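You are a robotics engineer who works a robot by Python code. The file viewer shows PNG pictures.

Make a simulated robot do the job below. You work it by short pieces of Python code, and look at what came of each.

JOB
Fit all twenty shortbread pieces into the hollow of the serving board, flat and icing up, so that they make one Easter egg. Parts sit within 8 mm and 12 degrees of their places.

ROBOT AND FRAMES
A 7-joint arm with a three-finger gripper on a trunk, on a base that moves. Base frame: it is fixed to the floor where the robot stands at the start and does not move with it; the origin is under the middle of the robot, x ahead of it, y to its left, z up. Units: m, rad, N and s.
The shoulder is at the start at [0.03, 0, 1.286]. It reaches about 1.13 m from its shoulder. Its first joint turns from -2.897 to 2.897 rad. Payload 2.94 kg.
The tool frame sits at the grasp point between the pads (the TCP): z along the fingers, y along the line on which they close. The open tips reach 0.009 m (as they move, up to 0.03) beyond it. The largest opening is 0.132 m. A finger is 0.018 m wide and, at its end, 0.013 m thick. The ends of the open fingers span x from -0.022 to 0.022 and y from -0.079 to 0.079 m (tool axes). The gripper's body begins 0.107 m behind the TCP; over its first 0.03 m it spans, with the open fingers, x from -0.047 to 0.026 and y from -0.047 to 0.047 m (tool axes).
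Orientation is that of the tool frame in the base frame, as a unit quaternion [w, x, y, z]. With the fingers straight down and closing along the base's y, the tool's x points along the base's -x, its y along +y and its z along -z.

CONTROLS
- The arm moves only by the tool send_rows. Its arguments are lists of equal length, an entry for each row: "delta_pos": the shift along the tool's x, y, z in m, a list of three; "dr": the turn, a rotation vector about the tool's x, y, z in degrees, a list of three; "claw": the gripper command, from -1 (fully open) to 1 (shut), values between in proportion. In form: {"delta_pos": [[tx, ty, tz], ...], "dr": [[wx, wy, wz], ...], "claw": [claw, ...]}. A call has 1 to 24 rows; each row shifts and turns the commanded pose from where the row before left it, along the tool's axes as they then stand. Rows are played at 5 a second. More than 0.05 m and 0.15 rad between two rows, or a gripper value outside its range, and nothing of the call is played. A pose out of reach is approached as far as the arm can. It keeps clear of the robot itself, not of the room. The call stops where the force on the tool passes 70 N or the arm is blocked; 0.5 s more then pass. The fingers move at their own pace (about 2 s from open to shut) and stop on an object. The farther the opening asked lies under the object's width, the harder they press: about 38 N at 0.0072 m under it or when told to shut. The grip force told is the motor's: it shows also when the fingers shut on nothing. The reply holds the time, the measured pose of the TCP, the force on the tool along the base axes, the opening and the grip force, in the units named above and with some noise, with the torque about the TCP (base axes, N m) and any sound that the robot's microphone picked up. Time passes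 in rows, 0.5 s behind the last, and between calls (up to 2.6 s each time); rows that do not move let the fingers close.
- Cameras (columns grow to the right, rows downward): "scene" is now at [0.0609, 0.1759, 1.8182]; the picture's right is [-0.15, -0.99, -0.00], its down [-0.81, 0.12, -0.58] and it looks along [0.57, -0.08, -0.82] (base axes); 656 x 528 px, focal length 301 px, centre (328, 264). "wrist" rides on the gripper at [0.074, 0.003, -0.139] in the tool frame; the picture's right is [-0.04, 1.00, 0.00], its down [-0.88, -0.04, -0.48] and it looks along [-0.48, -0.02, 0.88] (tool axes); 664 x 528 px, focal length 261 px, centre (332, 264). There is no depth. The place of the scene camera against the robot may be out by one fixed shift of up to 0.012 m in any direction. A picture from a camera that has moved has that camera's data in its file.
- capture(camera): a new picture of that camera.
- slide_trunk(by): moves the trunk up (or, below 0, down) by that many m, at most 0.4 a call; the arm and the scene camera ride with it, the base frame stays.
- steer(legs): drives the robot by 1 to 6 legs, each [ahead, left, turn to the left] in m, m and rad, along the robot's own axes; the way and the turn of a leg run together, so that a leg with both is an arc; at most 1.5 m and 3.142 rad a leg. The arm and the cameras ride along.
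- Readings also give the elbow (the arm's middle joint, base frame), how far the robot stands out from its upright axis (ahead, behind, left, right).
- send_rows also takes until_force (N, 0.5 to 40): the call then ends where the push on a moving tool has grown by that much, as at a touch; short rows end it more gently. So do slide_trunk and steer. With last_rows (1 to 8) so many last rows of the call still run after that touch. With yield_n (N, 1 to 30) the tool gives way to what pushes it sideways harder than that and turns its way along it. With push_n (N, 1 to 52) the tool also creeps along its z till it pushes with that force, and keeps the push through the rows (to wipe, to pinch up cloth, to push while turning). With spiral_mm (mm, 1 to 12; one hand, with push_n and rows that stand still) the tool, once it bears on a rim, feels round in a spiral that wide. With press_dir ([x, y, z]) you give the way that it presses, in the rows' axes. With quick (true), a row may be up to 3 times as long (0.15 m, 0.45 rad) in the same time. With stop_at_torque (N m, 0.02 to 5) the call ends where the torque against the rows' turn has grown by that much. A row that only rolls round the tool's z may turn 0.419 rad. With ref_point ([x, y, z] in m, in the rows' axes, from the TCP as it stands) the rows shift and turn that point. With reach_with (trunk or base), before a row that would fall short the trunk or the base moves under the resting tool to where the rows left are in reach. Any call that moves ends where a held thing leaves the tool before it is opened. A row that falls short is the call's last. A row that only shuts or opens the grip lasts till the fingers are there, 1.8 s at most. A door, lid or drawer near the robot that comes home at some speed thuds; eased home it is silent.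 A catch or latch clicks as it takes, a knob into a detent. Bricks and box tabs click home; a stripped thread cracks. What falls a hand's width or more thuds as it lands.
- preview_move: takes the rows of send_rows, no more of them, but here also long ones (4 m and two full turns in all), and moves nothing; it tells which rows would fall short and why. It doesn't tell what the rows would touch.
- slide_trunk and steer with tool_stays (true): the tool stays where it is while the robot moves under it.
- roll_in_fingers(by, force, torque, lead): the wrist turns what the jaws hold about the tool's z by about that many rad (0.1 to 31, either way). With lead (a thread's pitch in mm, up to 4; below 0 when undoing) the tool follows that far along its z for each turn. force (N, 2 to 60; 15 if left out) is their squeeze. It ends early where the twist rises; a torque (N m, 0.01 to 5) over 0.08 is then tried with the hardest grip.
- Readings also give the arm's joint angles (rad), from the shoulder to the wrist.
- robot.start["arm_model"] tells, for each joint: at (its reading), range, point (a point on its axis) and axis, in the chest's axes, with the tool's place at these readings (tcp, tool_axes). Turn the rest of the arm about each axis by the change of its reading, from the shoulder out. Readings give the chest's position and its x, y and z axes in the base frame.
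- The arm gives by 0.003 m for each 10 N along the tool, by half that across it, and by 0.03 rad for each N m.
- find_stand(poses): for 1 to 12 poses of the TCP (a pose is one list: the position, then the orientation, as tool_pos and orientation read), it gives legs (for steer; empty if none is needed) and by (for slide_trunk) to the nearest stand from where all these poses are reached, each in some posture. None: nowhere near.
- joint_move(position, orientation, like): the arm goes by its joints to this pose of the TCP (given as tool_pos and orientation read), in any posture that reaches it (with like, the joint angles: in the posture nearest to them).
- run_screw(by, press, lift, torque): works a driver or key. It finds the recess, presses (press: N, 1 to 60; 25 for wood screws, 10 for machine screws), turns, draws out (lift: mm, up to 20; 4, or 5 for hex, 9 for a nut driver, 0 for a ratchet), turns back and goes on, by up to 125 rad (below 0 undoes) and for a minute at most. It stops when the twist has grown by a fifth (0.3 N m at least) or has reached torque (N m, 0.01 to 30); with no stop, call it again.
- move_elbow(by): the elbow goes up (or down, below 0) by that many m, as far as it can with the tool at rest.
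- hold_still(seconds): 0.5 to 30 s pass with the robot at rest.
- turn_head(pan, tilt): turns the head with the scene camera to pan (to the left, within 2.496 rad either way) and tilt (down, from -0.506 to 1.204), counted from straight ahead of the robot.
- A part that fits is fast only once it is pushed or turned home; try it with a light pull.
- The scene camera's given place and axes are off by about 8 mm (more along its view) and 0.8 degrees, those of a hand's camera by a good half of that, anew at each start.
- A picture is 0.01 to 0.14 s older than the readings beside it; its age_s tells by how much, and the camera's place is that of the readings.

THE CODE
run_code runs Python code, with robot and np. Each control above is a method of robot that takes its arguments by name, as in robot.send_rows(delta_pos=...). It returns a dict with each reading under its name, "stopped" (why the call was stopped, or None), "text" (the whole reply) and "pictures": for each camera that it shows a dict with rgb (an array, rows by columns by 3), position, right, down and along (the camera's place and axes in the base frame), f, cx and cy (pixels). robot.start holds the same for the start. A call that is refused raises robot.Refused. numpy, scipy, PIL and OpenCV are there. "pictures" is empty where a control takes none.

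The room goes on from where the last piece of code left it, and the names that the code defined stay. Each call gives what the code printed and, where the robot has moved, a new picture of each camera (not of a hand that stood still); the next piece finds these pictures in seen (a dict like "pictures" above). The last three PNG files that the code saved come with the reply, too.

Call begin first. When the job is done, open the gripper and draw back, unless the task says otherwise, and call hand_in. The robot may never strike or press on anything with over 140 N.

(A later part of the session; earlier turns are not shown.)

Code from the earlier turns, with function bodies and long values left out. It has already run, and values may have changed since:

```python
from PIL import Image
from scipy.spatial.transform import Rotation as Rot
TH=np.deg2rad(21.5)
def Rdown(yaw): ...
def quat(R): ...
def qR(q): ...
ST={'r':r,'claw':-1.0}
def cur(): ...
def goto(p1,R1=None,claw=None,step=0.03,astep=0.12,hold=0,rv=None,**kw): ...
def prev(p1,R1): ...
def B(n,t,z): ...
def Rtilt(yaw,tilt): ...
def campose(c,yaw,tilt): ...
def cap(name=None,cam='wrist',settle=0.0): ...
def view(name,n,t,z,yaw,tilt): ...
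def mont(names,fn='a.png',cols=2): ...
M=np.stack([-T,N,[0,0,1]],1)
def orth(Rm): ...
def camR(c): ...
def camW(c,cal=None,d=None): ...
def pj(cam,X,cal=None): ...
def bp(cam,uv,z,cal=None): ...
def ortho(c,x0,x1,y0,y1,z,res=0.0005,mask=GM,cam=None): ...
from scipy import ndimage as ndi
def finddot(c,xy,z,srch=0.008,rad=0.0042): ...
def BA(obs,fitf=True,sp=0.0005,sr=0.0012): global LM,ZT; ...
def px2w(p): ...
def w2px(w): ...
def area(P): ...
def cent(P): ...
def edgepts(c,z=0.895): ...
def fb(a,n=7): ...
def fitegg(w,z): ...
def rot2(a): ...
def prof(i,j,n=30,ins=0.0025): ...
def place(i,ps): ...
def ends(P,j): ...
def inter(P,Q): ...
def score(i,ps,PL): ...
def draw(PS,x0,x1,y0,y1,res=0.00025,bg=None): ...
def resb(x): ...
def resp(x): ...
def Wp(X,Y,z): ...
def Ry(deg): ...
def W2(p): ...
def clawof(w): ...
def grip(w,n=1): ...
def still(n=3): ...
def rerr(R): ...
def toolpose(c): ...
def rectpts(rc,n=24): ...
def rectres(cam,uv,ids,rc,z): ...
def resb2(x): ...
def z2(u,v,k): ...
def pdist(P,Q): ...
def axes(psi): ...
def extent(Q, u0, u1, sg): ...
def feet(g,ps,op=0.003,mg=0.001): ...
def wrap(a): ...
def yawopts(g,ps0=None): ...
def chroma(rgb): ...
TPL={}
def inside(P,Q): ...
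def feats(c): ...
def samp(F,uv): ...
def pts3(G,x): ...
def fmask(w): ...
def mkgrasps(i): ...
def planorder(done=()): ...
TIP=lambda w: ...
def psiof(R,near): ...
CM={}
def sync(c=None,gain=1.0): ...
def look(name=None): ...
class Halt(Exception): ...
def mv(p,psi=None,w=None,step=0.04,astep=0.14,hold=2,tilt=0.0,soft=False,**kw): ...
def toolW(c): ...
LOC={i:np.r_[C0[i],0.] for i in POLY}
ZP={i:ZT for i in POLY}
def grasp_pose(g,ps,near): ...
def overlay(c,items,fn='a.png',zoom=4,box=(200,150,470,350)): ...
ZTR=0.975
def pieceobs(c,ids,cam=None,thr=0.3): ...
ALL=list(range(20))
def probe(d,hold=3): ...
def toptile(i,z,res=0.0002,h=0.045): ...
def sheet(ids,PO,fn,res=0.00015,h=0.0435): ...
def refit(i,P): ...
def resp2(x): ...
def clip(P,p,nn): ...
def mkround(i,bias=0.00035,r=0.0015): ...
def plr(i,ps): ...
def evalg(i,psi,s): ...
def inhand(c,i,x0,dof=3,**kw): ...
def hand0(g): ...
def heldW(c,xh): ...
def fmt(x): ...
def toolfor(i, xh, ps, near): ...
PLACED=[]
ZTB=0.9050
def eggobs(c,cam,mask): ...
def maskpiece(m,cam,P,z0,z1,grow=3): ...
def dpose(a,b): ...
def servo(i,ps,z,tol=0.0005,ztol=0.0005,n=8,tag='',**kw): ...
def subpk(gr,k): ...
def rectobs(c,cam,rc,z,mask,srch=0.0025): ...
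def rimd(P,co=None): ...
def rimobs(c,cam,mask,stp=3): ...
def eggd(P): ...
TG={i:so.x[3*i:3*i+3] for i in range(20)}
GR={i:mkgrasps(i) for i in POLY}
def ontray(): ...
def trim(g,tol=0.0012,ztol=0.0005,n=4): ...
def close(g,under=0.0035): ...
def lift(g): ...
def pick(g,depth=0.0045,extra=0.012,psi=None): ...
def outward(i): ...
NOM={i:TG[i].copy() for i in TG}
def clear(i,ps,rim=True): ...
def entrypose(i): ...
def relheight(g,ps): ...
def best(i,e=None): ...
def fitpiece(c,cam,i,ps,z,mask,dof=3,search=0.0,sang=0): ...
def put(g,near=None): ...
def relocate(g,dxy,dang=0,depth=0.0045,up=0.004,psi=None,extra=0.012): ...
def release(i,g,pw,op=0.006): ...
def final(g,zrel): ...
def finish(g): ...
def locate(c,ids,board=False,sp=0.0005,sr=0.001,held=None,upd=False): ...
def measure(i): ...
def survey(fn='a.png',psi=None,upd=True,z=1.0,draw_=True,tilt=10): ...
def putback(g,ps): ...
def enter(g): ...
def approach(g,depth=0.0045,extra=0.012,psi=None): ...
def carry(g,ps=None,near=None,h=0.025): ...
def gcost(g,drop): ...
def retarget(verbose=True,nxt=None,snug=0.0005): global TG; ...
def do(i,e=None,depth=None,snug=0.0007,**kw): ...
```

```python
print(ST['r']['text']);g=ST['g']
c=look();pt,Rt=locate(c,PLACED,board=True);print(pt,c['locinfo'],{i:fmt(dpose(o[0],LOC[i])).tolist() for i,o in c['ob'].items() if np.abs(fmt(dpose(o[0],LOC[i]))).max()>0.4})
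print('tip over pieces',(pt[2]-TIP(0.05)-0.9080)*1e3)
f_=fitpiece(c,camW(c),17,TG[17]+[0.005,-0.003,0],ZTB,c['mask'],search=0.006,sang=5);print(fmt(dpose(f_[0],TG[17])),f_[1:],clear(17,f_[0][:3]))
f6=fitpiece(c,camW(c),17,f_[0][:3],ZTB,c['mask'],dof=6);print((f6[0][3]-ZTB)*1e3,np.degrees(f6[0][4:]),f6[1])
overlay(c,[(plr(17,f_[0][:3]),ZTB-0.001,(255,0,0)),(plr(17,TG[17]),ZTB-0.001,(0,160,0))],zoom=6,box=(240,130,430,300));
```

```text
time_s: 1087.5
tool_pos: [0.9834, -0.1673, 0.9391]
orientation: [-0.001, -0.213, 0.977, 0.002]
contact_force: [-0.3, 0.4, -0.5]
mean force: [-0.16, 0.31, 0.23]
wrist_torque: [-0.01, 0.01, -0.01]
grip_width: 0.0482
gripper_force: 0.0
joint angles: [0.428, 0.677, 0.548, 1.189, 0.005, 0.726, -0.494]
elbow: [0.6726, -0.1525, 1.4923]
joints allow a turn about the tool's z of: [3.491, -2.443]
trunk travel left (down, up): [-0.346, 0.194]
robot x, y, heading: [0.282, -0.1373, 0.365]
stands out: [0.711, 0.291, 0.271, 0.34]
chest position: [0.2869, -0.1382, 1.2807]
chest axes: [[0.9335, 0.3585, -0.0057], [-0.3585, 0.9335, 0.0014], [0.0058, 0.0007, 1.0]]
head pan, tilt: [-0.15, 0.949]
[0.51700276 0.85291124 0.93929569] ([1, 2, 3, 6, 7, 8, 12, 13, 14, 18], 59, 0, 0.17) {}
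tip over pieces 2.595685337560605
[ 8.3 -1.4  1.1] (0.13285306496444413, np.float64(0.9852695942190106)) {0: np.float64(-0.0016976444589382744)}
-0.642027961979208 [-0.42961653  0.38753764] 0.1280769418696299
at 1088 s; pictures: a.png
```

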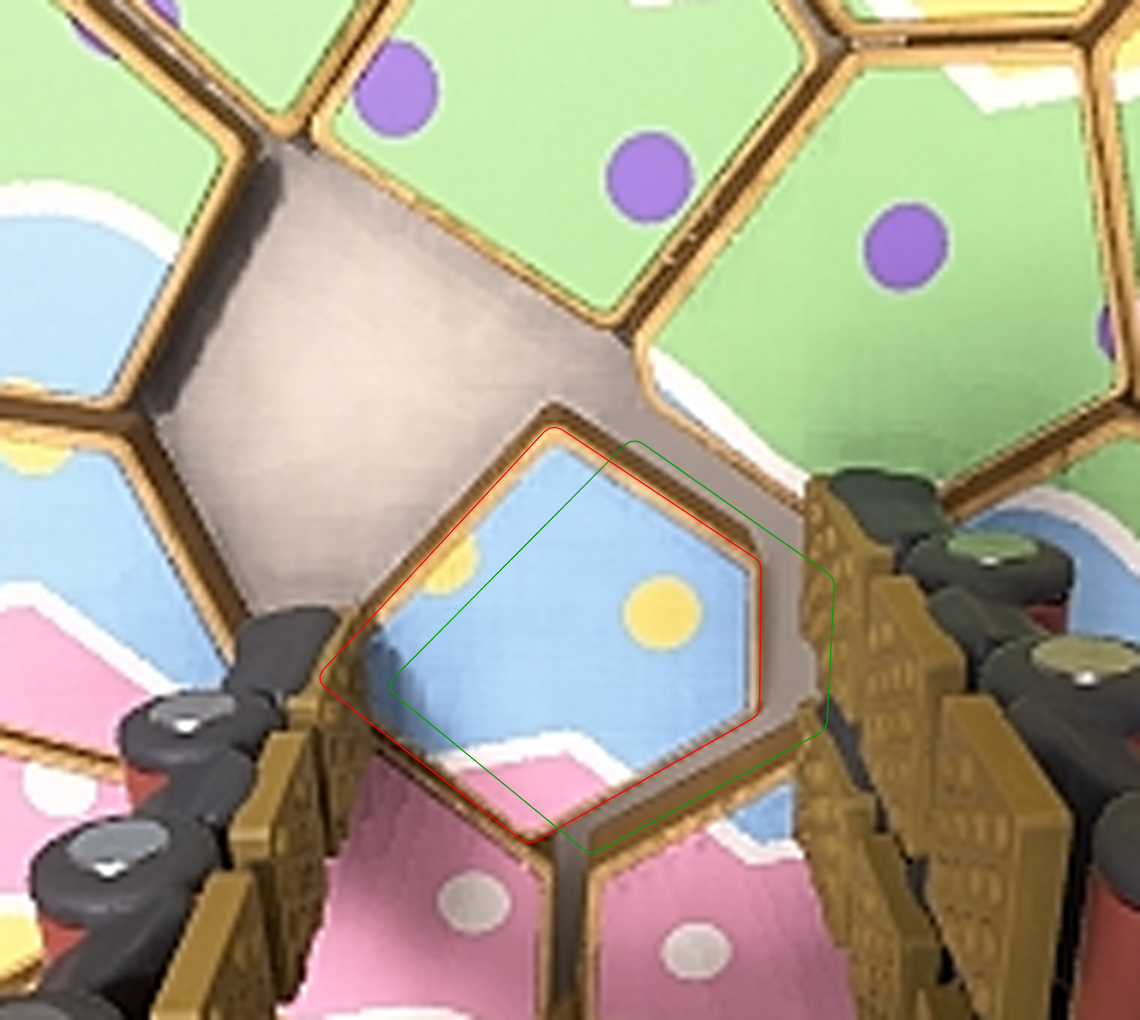

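```python
LOC[17]=f_[0][:3];ZP[17]=ZTB;PLACED.append(17);T17=TG[17].copy()
sync(c);mv(CM['p']+[0,0,0.01],step=0.004,hold=0);mv([*CM['p'][:2],ZTR],hold=0)
survey(psi=-15);survey(psi=10,z=0.98);print(fmt(dpose(LOC[17],T17)),{k:round(float(v)*1e3,1) for k,v in clear(17,LOC[17]).items()},{k:round(float(v)*1e3,1) for k,v in clear(17,T17).items()})
def fingerfoot(pc,nrm):
    t=np.array([-nrm[1],nrm[0]]);F=np.array([pc+t*0.0095,pc-t*0.0095,pc-t*0.0095+nrm*0.015,pc+t*0.0095+nrm*0.015]);return F if area(F)>0 else F[::-1]
P=place(17,LOC[17]);a,b=ends(P,2);u=(b-a)/np.linalg.norm(b-a);nrm=np.array([u[1],-u[0]]);foot=a+u*((LOC[17][:2]-a)@u);print(nrm,u,(foot-a)@u,(b-foot)@u,(foot-LOC[17][:2])@nrm)
for off in (0,0.003,0.006,0.009):
    F=fingerfoot(foot+u*off+nrm*0.003,nrm);print(off,{k:round(float(pdist(F,plr(k,LOC[k])))*1e3,1) for k in (0,8,13,3,1,17)})
```

```text
survey (79, 0, 0.16) {13: 'not matched', 19: ('moved', [0.7, 0.9, 0.7], 0.27), 4: ('moved', [0.2, -0.3, 1.0], 0.48), 9: ('moved', [1.0, 0.2, 0.6], 0.46), 8: 'not matched', 11: 'not matched', 0: ('moved', [2.0, 0.9, 0.6], 0.43)}
 off nominal {13: [1.3, -1.5, -0.1], 19: [1.6, 0.9, 0.7], 2: [-1.4, -1.0, -0.1], 12: [-1.4, -1.3, 0.1], 18: [0.4, 0.6, -1.8], 9: [1.7, -0.3, 0.3], 7: [-0.6, 1.8, -0.3], 0: [2.3, 1.8, 0.9], 1: [-1.9, -1.7, -0.5], 3: [-1.0, -1.2, -1.5], 17: [7.2, -1.2, 0.9]} last vs target [ 8.3 -1.4  0.9]
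 survey (70, 0, 0.12) {}
 off nominal {13: [1.3, -1.4, -0.1], 19: [1.6, 0.9, 0.7], 2: [-1.4, -1.0, -0.2], 12: [-1.5, -1.3, 0.0], 18: [0.4, 0.7, -1.6], 9: [1.7, -0.3, 0.3], 7: [-0.6, 1.8, -0.4], 0: [2.3, 1.8, 1.0], 1: [-2.0, -1.7, -0.5], 3: [-1.0, -1.3, -1.6], 17: [7.1, -1.2, 0.9]} last vs target [ 8.3 -1.4  0.9]
[ 8.3 -1.4  0.9] {0: 0.6} {10: 0.7, 11: 2.1, 0: 4.9, 1: 3.6}
[ 0.74100463 -0.67149992] [0.67149992 0.74100463] 0.020033333408743366 0.021510105555094732 0.018340353541339595
0 {0: 14.6, 8: 9.7, 13: 16.8, 3: 17.4, 1: 21.1, 17: 3.3}
0.003 {0: 12.1, 8: 7.0, 13: 16.8, 3: 20.4, 1: 23.8, 17: 3.3}
0.006 {0: 9.9, 8: 4.2, 13: 16.8, 3: 23.3, 1: 26.5, 17: 3.3}
0.009 {0: 7.7, 8: 1.5, 13: 16.8, 3: 26.3, 1: 29.3, 17: 3.3}
at 1094 s; pictures: scene, wrist, a.png
```

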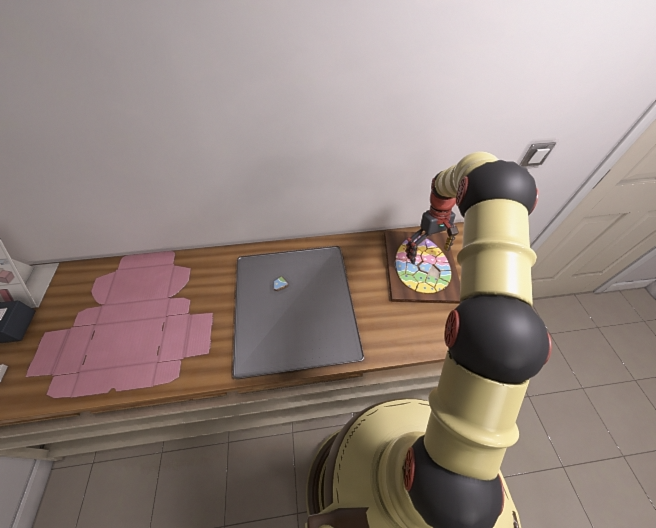

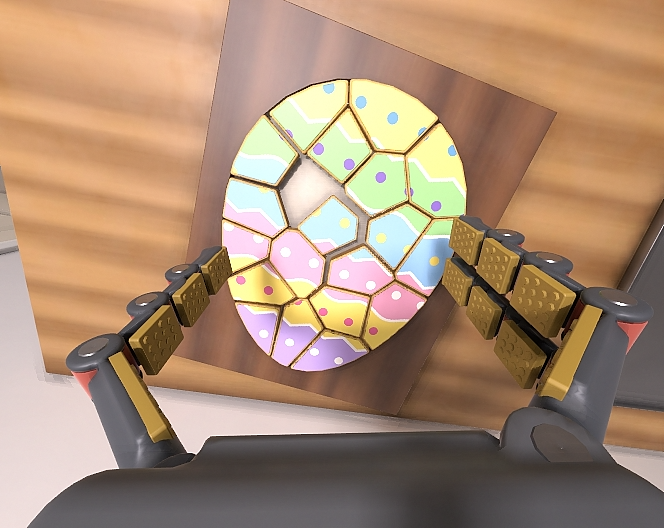

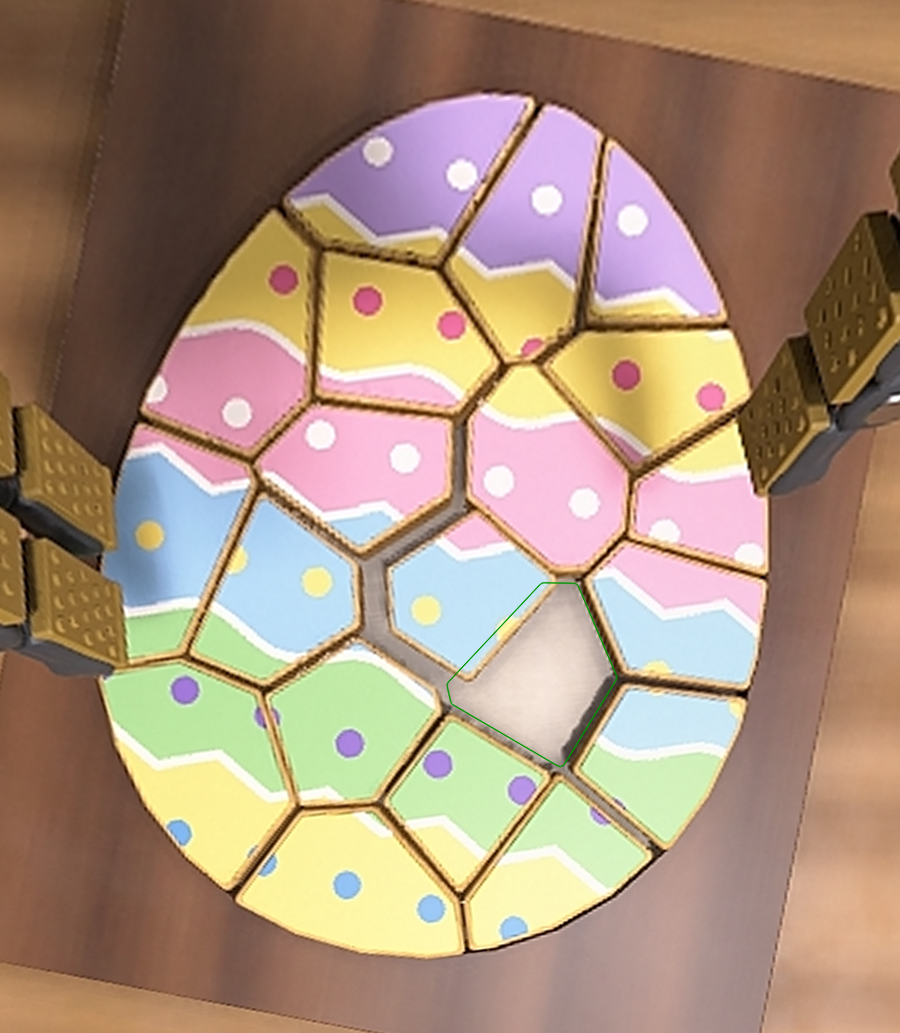

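```python
ROLL=[0.0]
def Rtilt(yaw,tilt): return Rdown(yaw)@Rot.from_euler('y',tilt).as_matrix()@Rot.from_euler('x',np.deg2rad(ROLL[0])).as_matrix()
psiP=float(np.degrees(np.arctan2(nrm[1],nrm[0])));ROLL[0]=-10;WP=0.08;tipT=np.array([0,-WP/2,TIP(WP)+0.003])
RP=M.T@Rtilt(TH+np.deg2rad(psiP),0);print(psiP,RP@tipT,RP@(tipT*[1,-1,1]))
tip0=np.r_[foot+u*0.004+nrm*0.0035,0.900]
def tipnow():
    c=look();pt,Rt=locate(c,[k for k in PLACED if k!=17],board=True);return c,pt+Rt@tipT
mv(np.r_[(tip0-RP@tipT)[:2],0.98],psiP,w=WP,hold=1);mv(tip0+[0,0,0.012]-RP@tipT,step=0.012,hold=3)
for k in range(3):
    c,tp=tipnow();d=tip0+[0,0,0.011]-tp;print((d*1e3).round(1))
    if np.linalg.norm(d)<0.0012: break
    mv(CM['p']+d*0.85,hold=3)
overlay(c,[(fingerfoot(tp[:2],nrm),tp[2],(255,0,0)),(fingerfoot(tp[:2],nrm),ZTB,(0,160,0))],zoom=5,box=(200,140,440,340));
```

```text
-42.18293506422686 [ 0.02540957 -0.02302621 -0.03587854] [-0.03297019  0.02987766 -0.02198669]
[-0.3  1.1  0.2]
[-0.4 -0.3  0.1]
at 1099 s; pictures: scene, wrist, a.png
```

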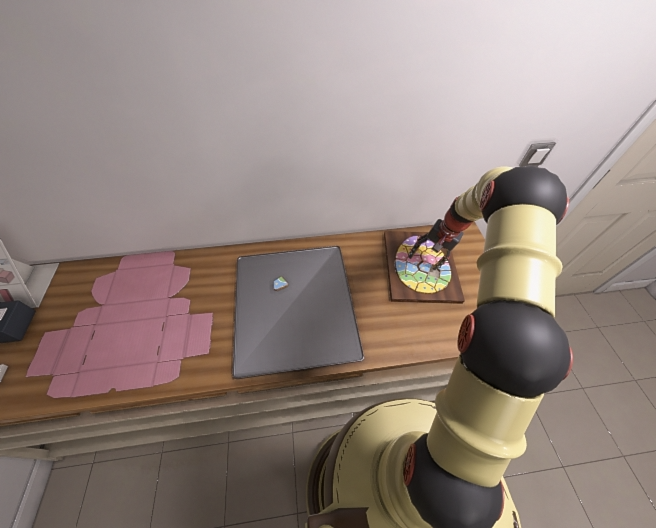

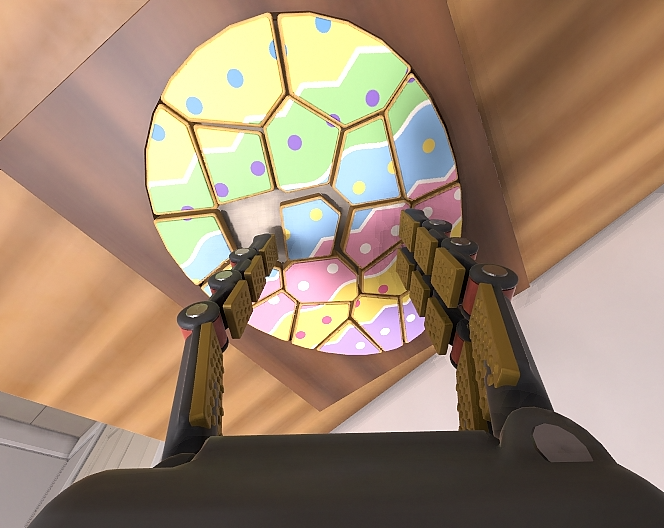

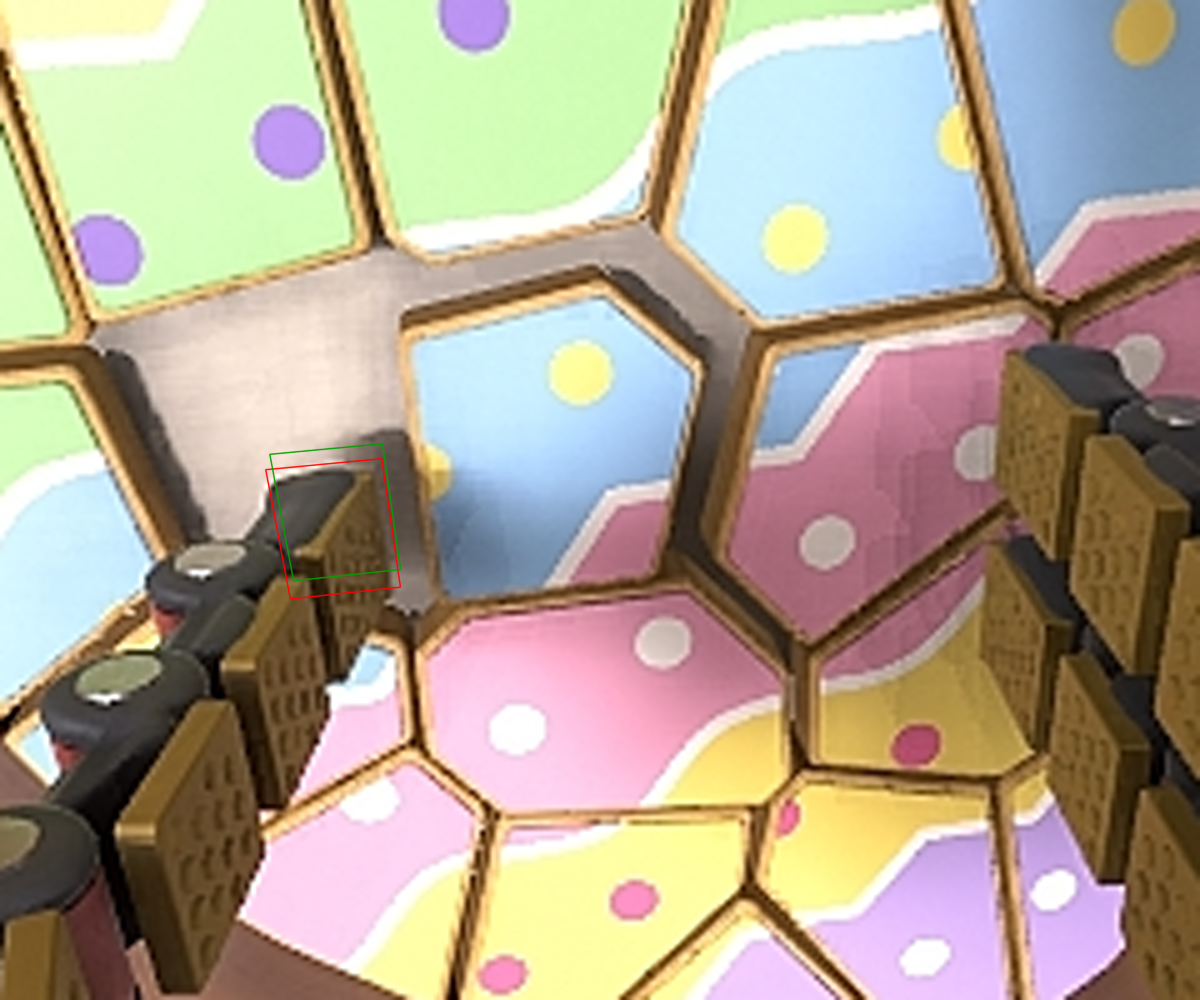

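```python
r=mv(CM['p']+[0,0,0.898-tp[2]],step=0.001,hold=2,soft=True,until_force=2.5);print(r['stopped'])
goal=T17+[0.0008,0.0005,0]
def state():
    c,tp=tipnow();f_=fitpiece(c,camW(c),17,LOC[17],ZTB,c['mask'],search=0.002);LOC[17]=f_[0][:3]
    a,b=ends(place(17,LOC[17]),2);print('tip z %.4f gap %.1f'%(tp[2],(tp[:2]-a)@nrm*1e3),'17 off',fmt(dpose(LOC[17],goal)),round(f_[1],2),{k:round(float(v)*1e3,1) for k,v in clear(17,LOC[17]).items()});return c,tp,(tp[:2]-a)@nrm
c,tp,gp=state()
mv(CM['p']+np.r_[-nrm*max(gp-0.0005,0),0.898-tp[2]],step=0.001,hold=2,soft=True,until_force=2.5);c,tp,gp=state()
for k in range(8):
    d=goal[:2]-LOC[17][:2];L=np.linalg.norm(d)
    if -d@nrm<0.0005: break
    ang=np.clip(np.arctan2(d@u,-d@nrm),-0.7,0.7);dd=-nrm*np.cos(ang)+u*np.sin(ang)
    r=mv(CM['p']+np.r_[dd*min(0.002,L*0.8),0],step=0.001,hold=2,soft=True,until_force=2.5)
    c,tp,gp=state()
    if r['stopped']: print(r['stopped']);break
overlay(c,[(plr(17,goal),ZTB-0.001,(0,160,0))],zoom=5,box=(200,140,440,340));
```

```text
None
tip z 0.8992 gap 3.7 17 off [ 7.5 -1.8  1. ] 0.15 {0: 0.5}
tip z 0.8968 gap 0.3 17 off [ 7.5 -1.8  1. ] 0.18 {0: 0.4}
tip z 0.8968 gap -1.2 17 off [ 7.3 -1.6  0.8] 0.21 {0: 0.5}
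tip z 0.8969 gap -1.0 17 off [ 5.2 -0.2  0.9] 0.23 {11: 5.1, 0: 0.8}
tip z 0.8970 gap -1.2 17 off [4.5 0.2 0.8] 0.21 {10: 5.9, 11: 4.5, 0: 1.0}
tip z 0.8970 gap -1.1 17 off [3.8 0.4 0.8] 0.16 {10: 5.2, 11: 3.9, 0: 1.3}
tip z 0.8971 gap -1.2 17 off [2.1 1.6 0.8] 0.16 {10: 3.6, 11: 1.9, 0: 1.5}
at 1110 s; pictures: scene, wrist, a.png
```

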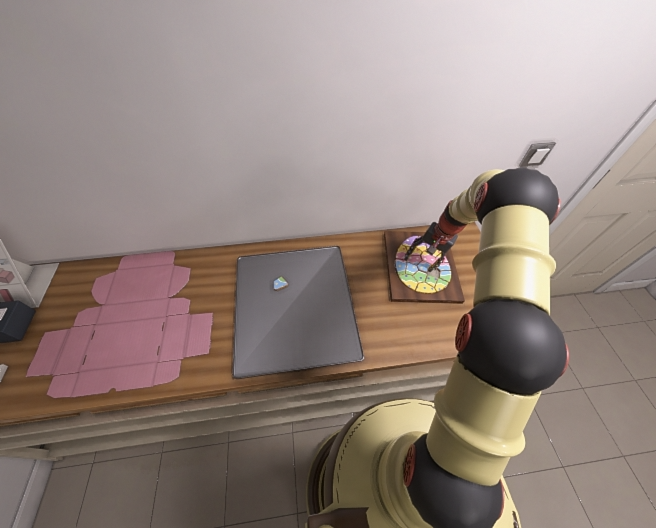

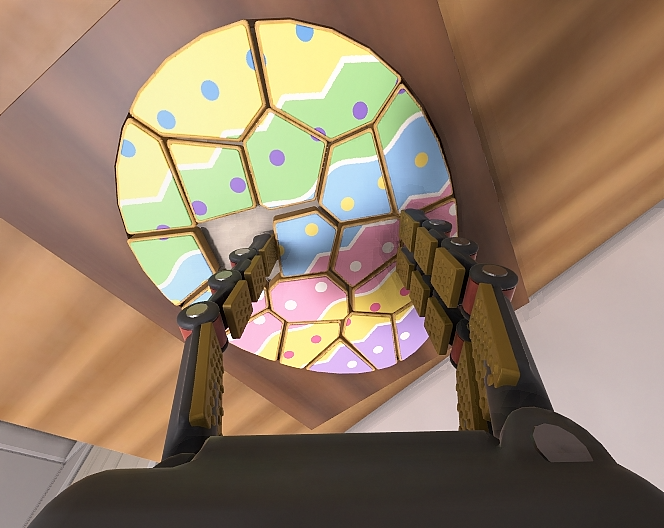

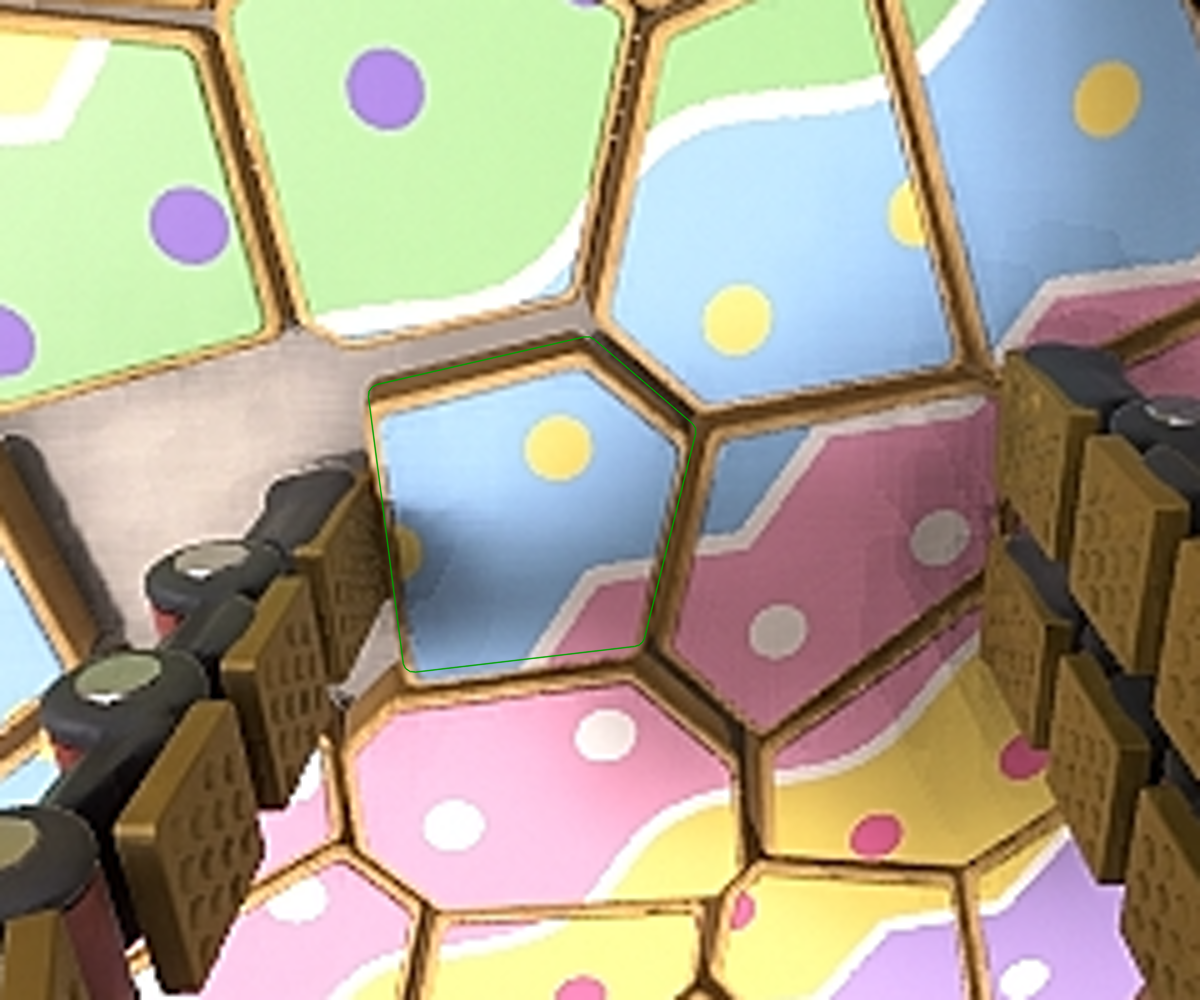

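```python
for k in range(3):
    r=mv(CM['p']+np.r_[-nrm*0.0005-u*0.0014,0],step=0.0008,hold=2,soft=True,until_force=2.5);c,tp,gp=state()
    if r['stopped'] or (LOC[17][:2]-goal[:2])@u<0.0006 or min(clear(17,LOC[17]).values())<0.0008: break
mv(CM['p']+np.r_[nrm*0.003,0],step=0.001,hold=1);mv(CM['p']+[0,0,0.012],step=0.003,hold=0);mv([*CM['p'][:2],0.985],hold=0)
ROLL[0]=0;TG[17]=goal;survey(psi=-15);survey(psi=10,z=0.98);retarget(True,5);print({k:round(float(v)*1e3,1) for k,v in clear(5,TG[5]).items()},fmt(dpose(TG[5],NOM[5])))
for h in GR[5][:8]: print(h['e'],round(h['cost'],2),round(h['w']*1e3),round(h['al']),round(h['marg']*1e3),h['yaw'])
```

```text
tip z 0.8960 gap -0.6 17 off [1.1 2.3 0.9] 0.19 {10: 2.6, 11: 0.7, 0: 1.7}
 survey (76, 0, 0.11) {}
 off nominal {13: [1.3, -1.4, -0.1], 19: [1.6, 0.9, 0.7], 2: [-1.4, -1.0, -0.2], 12: [-1.5, -1.3, 0.1], 4: [1.0, 1.2, 0.4], 18: [0.4, 0.7, -1.6], 9: [1.7, -0.3, 0.2], 7: [-0.6, 1.8, -0.4], 0: [2.3, 1.8, 1.0], 1: [-2.0, -1.7, -0.6], 3: [-1.0, -1.3, -1.6], 17: [0.8, 3.0, 0.8]} last vs target [1.1 2.2 0.7]
 survey (71, 0, 0.09) {}
 off nominal {13: [1.3, -1.4, -0.1], 19: [1.6, 0.9, 0.7], 2: [-1.4, -1.0, -0.2], 12: [-1.5, -1.3, 0.1], 4: [0.9, 1.3, 0.2], 18: [0.4, 0.8, -1.6], 9: [1.7, -0.3, 0.2], 7: [-0.6, 1.8, -0.4], 0: [2.3, 1.7, 1.0], 1: [-2.0, -1.7, -0.6], 3: [-1.0, -1.3, -1.6], 17: [0.8, 2.9, 0.7]} last vs target [1.1 2.2 0.7]
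 seams {5: 2.4}
{13: 3.1, 2: 2.8, 8: 2.6, 0: 3.9, 1: 3.5, 3: 2.4, 17: 2.9} [-0.1 -0.4 -0.2]
5 0.02 49 0 13 (np.float64(-4.699410812731713), np.float64(-156.54489245565424))
5 0.04 49 0 13 (np.float64(-4.699410812731713), np.float64(-156.54489245565424))
5 0.06 49 0 13 (np.float64(-4.699410812731713), np.float64(-156.54489245565424))
3 0.07 50 0 16 None
3 0.11 50 0 15 None
3 0.17 50 0 16 None
5 1.3 49 10 13 (np.float64(-4.699410812731713), np.float64(-156.54489245565424))
1 1.33 40 12 13 (np.float64(109.02391891503362), np.float64(-42.82156272788893))
at 1120 s; pictures: scene, wrist, a.png
```

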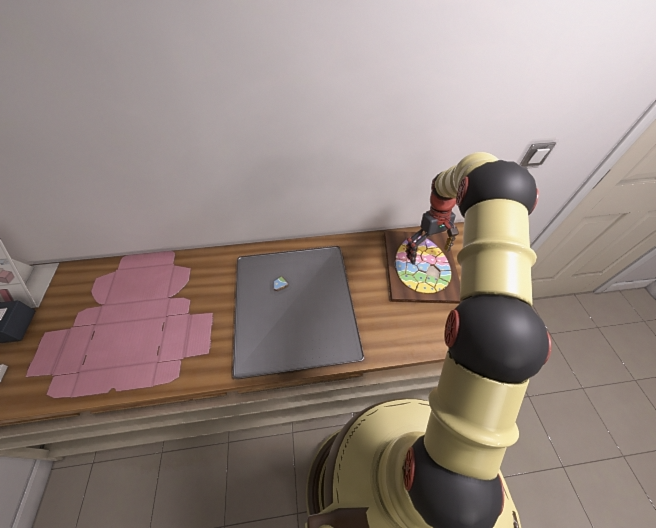

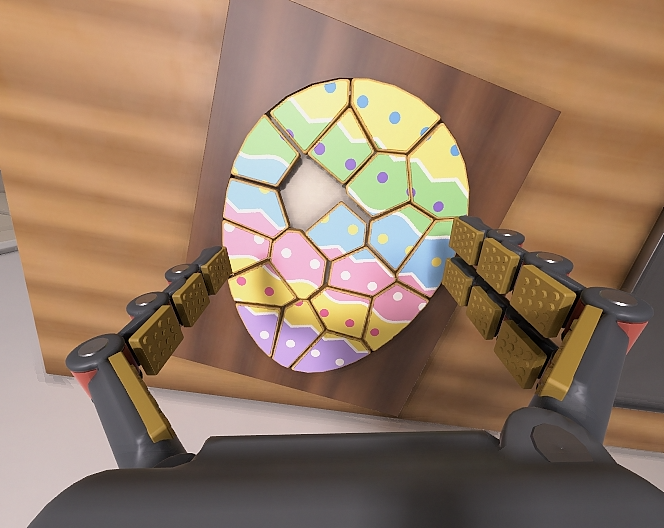

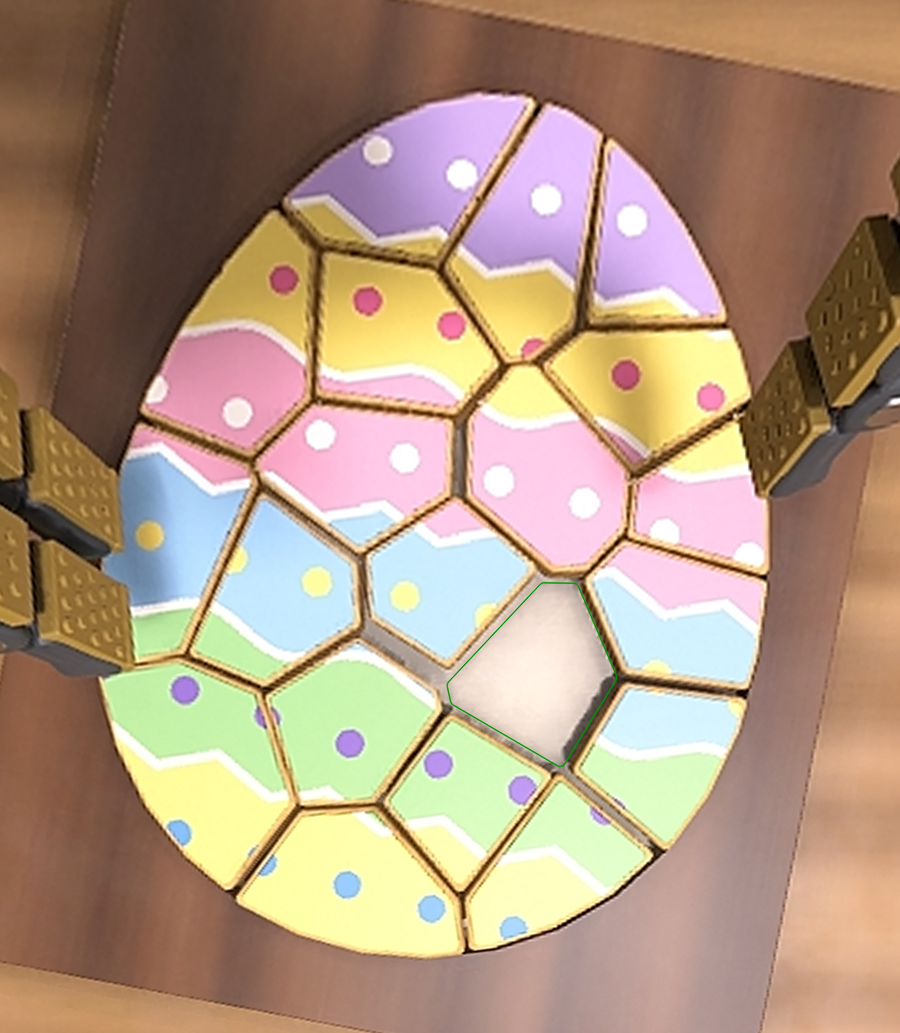

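```python
g=do(5,depth=0.0027)
```

```text
seams {5: 2.4}
piece 5 e 5 c0.0 w48 a0 s0 m12 [  -5. -157.] tray room {}
 trim [[0.5, -0.8, -1.1], [-0.4, -0.6, -1.2], [-0.1, 0.7, 0.1]] 1
 grip w 49.0 (model 48.8) F 15.1 depth 2.8
 in hand [ 0.6 -0.1  0. ] fit 0.09 tilt [0.1 0. ] dz -0.0 0.049 14.6
 carried [1.  0.1 0.3] h 26.8 q7 2.25
 entry [-0.   0.2 -0.2] room 2.6 release at 7.0 [13, 8, 0, 1, 3]
 servo in ['1.2/11.8', '1.3/-0.2', '0.5/-0.1'] err [-0.4  0.2 -0.1] {13: 3.7, 2: 3.2, 8: 2.8, 0: 3.5, 1: 3.2, 3: 2.6, 17: 2.2} (50, 0, 0.18)
 servo fin ['1.9/1.0', '0.6/0.0', '0.3/-0.1'] err [ 0.  -0.2 -0.3] {13: 3.0, 2: 2.5, 8: 2.8, 0: 4.2, 1: 3.4, 3: 2.2, 17: 3.0} (47, 0, 0.17)
 released: shift in tool x,y,ang [ 0.5 -0.3  0.1] 0.15
 survey (80, 0, 0.1) {}
 off nominal {13: [1.3, -1.4, -0.2], 19: [1.6, 0.9, 0.7], 2: [-1.3, -1.0, -0.2], 12: [-1.4, -1.3, 0.1], 4: [0.9, 1.3, 0.3], 18: [0.4, 0.7, -1.6], 9: [1.8, -0.2, 0.2], 7: [-0.6, 1.8, -0.4], 0: [2.3, 1.7, 1.0], 1: [-1.9, -1.7, -0.7], 3: [-1.0, -1.3, -1.5], 17: [0.7, 2.9, 0.6]} last vs target [-0.6  0.  -0.1]
at 1156 s; pictures: scene, wrist, a.png
```

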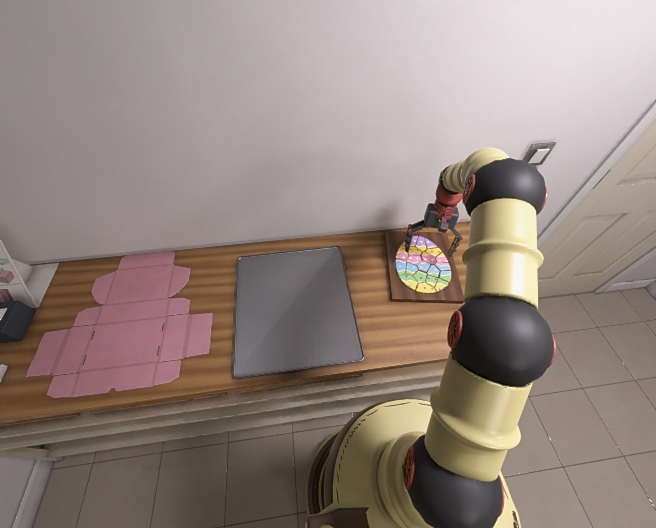

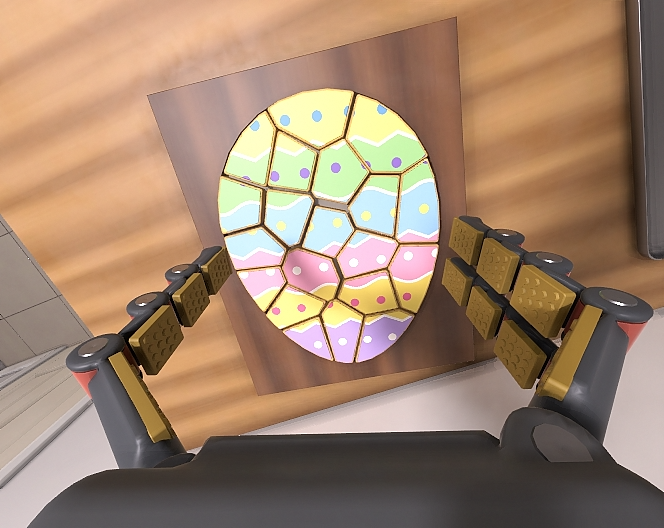

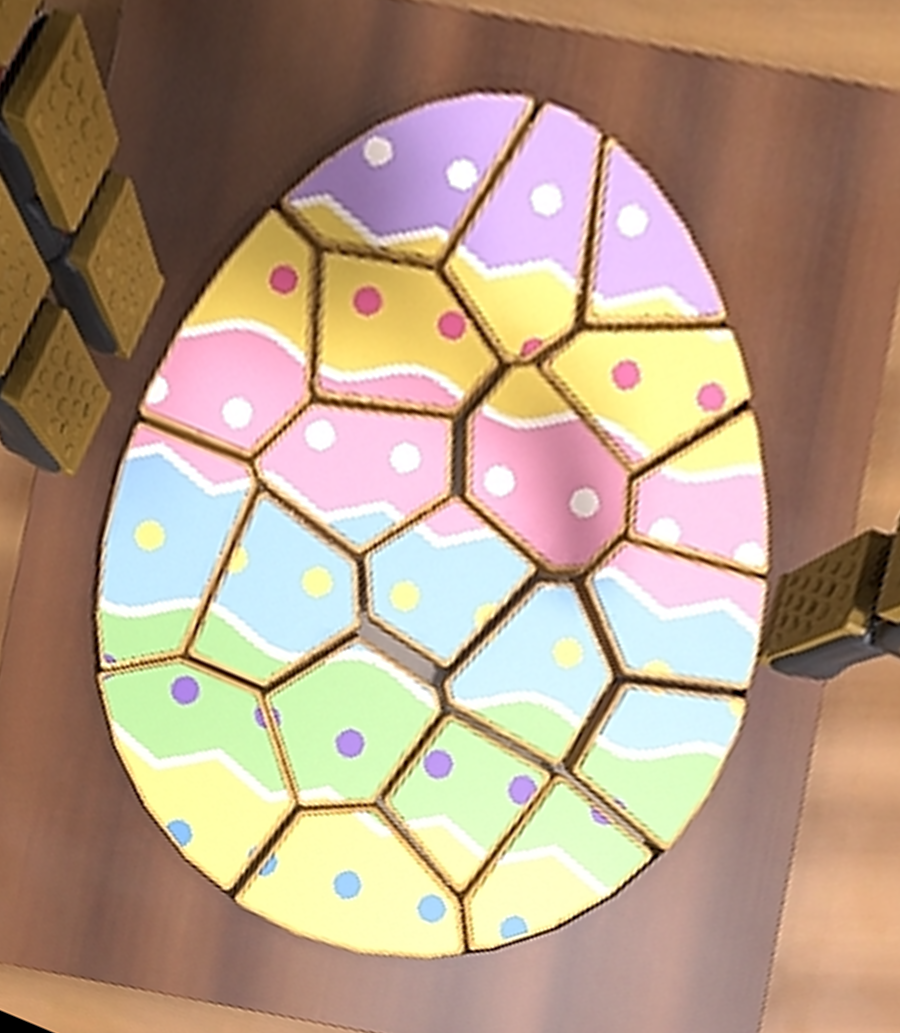

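```python
FV=[]
for psi,off in ((0,0.05),(-80,0.05),(-150,0.0),(-40,0.0),(40,0.03),(100,0.04)):
    xy=np.array([0.511,0.868])+axes(psi)[0]*off
    mv([*xy,0.975],psi,w=0.1318,hold=4);c=sync(gain=0.5);locate(c,PLACED,board=True);FV.append(c)
def joint(i):
    G,di,Tm=TPL[i];x0=np.r_[LOC[i],ZTB,0,0];fs=[]
    for c in FV:
        cam=camW(c);uv=pj(cam,pts3(G,x0));m=(ndi.map_coordinates(c['mask'],[uv[:,1],uv[:,0]],order=0,cval=1)==0)&(np.arange(len(G))%2==0)
        if m.mean()<0.4: continue
        g_=G[m]/0.03;Bq=np.linalg.qr(np.stack([g_[:,0]**a*g_[:,1]**b for a in range(4) for b in range(4-a)],1))[0];Tt=Tm[0.6][m];Tt=Tt-Bq@(Bq.T@Tt);fs.append((c,cam,G[m],Bq,Tt/np.sqrt((Tt**2).mean())))
    sc=np.array([1e-3,1e-3,0.04,1e-3,0.04,0.04])
    def res(d):
        o=[]
        for c,cam,Gm,Bq,Tt in fs:
            I=samp(feats(c)[0.6],pj(cam,pts3(Gm,x0+d*sc)));I=I-Bq@(Bq.T@I);o.append((I/np.sqrt((I**2).mean())-Tt).ravel())
        return np.concatenate(o)
    d=np.zeros(6)
    for it in range(8):
        e=res(d);J=np.stack([(res(d+np.eye(6)[k]*0.15)-res(d-np.eye(6)[k]*0.15))/0.3 for k in range(6)],1);wt=1/np.sqrt(1+(e/0.4)**2);d-=np.linalg.solve((J.T*wt)@J,(J.T*wt)@e)
    return x0+d*sc,len(fs)
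for i in ALL:
    x,nv=joint(i);d=dpose(x,NOM[i]);print(i,'off %.1f mm %.1f deg, height %+.1f mm, tilt %.1f deg (%d views)'%(np.linalg.norm(d[:2])*1e3,np.degrees(d[2]),(x[3]-ZTB)*1e3,np.degrees(np.hypot(x[4],x[5])),nv))
Image.fromarray(np.vstack([np.hstack([FV[0]['rgb'],FV[1]['rgb']]),np.hstack([FV[2]['rgb'],FV[5]['rgb']])])).save('a.png');print([(c['adj']*1e3).round(1)[:3].tolist() for c in FV])
```

```text
0 off 2.9 mm 1.3 deg, height -0.0 mm, tilt 1.3 deg (6 views)
1 off 2.6 mm -0.7 deg, height +0.0 mm, tilt 0.3 deg (6 views)
2 off 1.7 mm -0.1 deg, height +0.0 mm, tilt 2.2 deg (4 views)
3 off 1.6 mm -1.6 deg, height +0.0 mm, tilt 0.8 deg (6 views)
4 off 1.6 mm 0.4 deg, height -0.0 mm, tilt 0.8 deg (5 views)
5 off 0.8 mm -0.2 deg, height -0.1 mm, tilt 1.0 deg (6 views)
6 off 1.3 mm -0.4 deg, height -0.1 mm, tilt 0.9 deg (4 views)
7 off 1.8 mm -0.3 deg, height +0.1 mm, tilt 0.1 deg (6 views)
8 off 0.9 mm -0.4 deg, height -0.2 mm, tilt 1.3 deg (6 views)
9 off 1.8 mm 0.5 deg, height +0.0 mm, tilt 1.2 deg (6 views)
10 off 0.3 mm -0.2 deg, height -0.0 mm, tilt 0.7 deg (6 views)
11 off 1.5 mm 0.6 deg, height -0.0 mm, tilt 0.8 deg (6 views)
12 off 2.0 mm 0.1 deg, height +0.1 mm, tilt 0.9 deg (4 views)
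13 off 2.1 mm -0.1 deg, height -0.1 mm, tilt 2.3 deg (6 views)
14 off 1.4 mm -0.6 deg, height +0.1 mm, tilt 0.6 deg (4 views)
15 off 0.3 mm 0.1 deg, height +0.0 mm, tilt 1.2 deg (5 views)
16 off 1.2 mm -0.1 deg, height +0.0 mm, tilt 0.4 deg (5 views)
17 off 3.1 mm 0.6 deg, height -0.1 mm, tilt 1.0 deg (6 views)
18 off 1.0 mm -1.5 deg, height -0.3 mm, tilt 0.7 deg (6 views)
19 off 1.8 mm 0.8 deg, height +0.1 mm, tilt 0.7 deg (5 views)
[[0.4, -0.4, -0.9], [-0.1, -0.1, -0.6], [0.1, -0.7, -0.6], [-0.2, 0.3, -0.1], [0.1, 0.2, 0.1], [0.4, -0.2, 0.3]]
at 1175 s; pictures: scene, wrist, a.png
```

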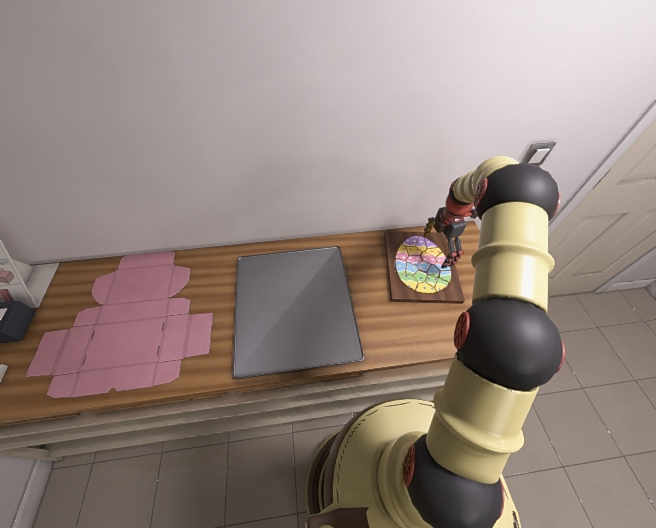

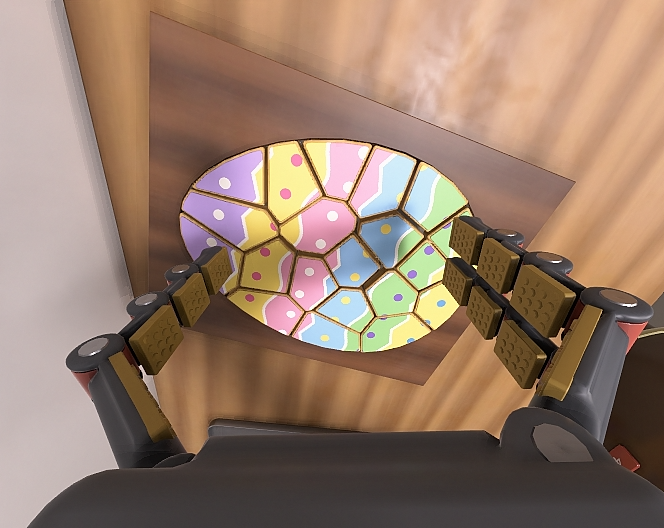

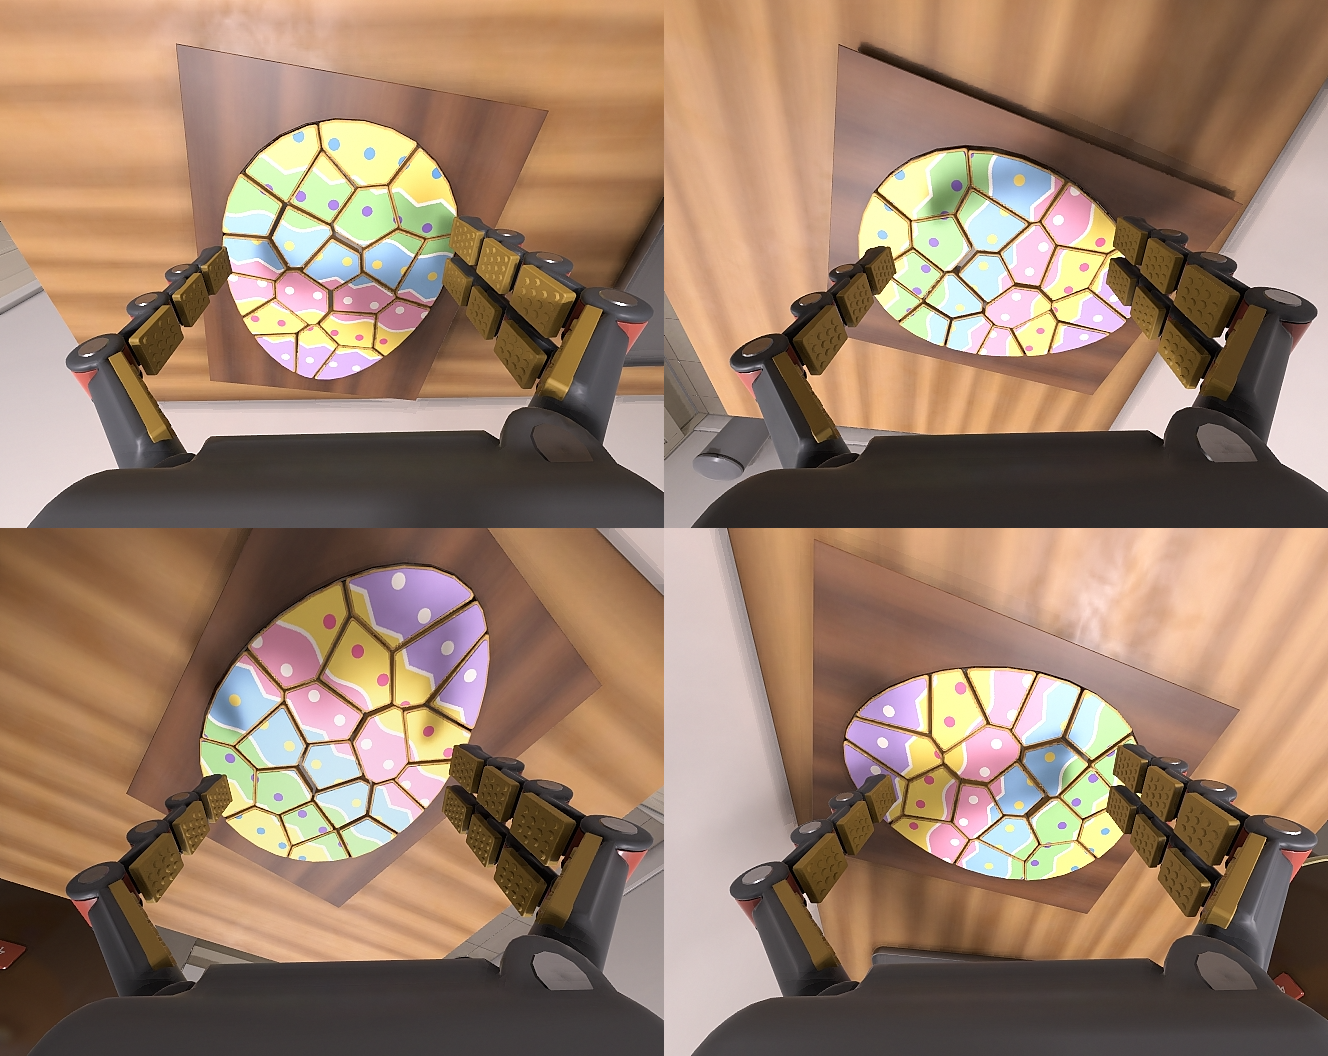

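```python
mv([0.48,0.78,1.06],40,w=0.1318,hold=0);r=mv([0.50,0.62,1.14],0,hold=3);r=robot.hold_still(seconds=2);print(r['text'])
sc_=robot.capture(camera='scene')['pictures']['scene'];Image.fromarray(sc_['rgb']).crop((200,190,520,400)).resize((1280,840),Image.LANCZOS).save('a.png')
```

```text
time_s: 1181.4
tool_pos: [0.7608, -0.2381, 1.1392]
orientation: [-0.001, -0.186, 0.983, 0.002]
contact_force: [-0.4, 0.0, 0.2]
mean force: [-0.03, 0.05, -0.11]
wrist_torque: [-0.01, 0.0, 0.02]
grip_width: 0.1319
gripper_force: 0.0
joint angles: [0.613, -0.049, 0.6, 1.808, 0.003, 0.782, -0.621]
elbow: [0.4416, -0.163, 1.6722]
trunk travel left (down, up): [-0.346, 0.194]
robot x, y, heading: [0.282, -0.1373, 0.365]
stands out: [0.479, 0.291, 0.272, 0.354]
chest position: [0.2827, -0.1387, 1.2812]
chest axes: [[0.9335, 0.3585, -0.003], [-0.3585, 0.9335, 0.0008], [0.0031, 0.0003, 1.0]]
head pan, tilt: [-0.15, 0.949]
at 1181 s; pictures: scene, wrist, a.png
```

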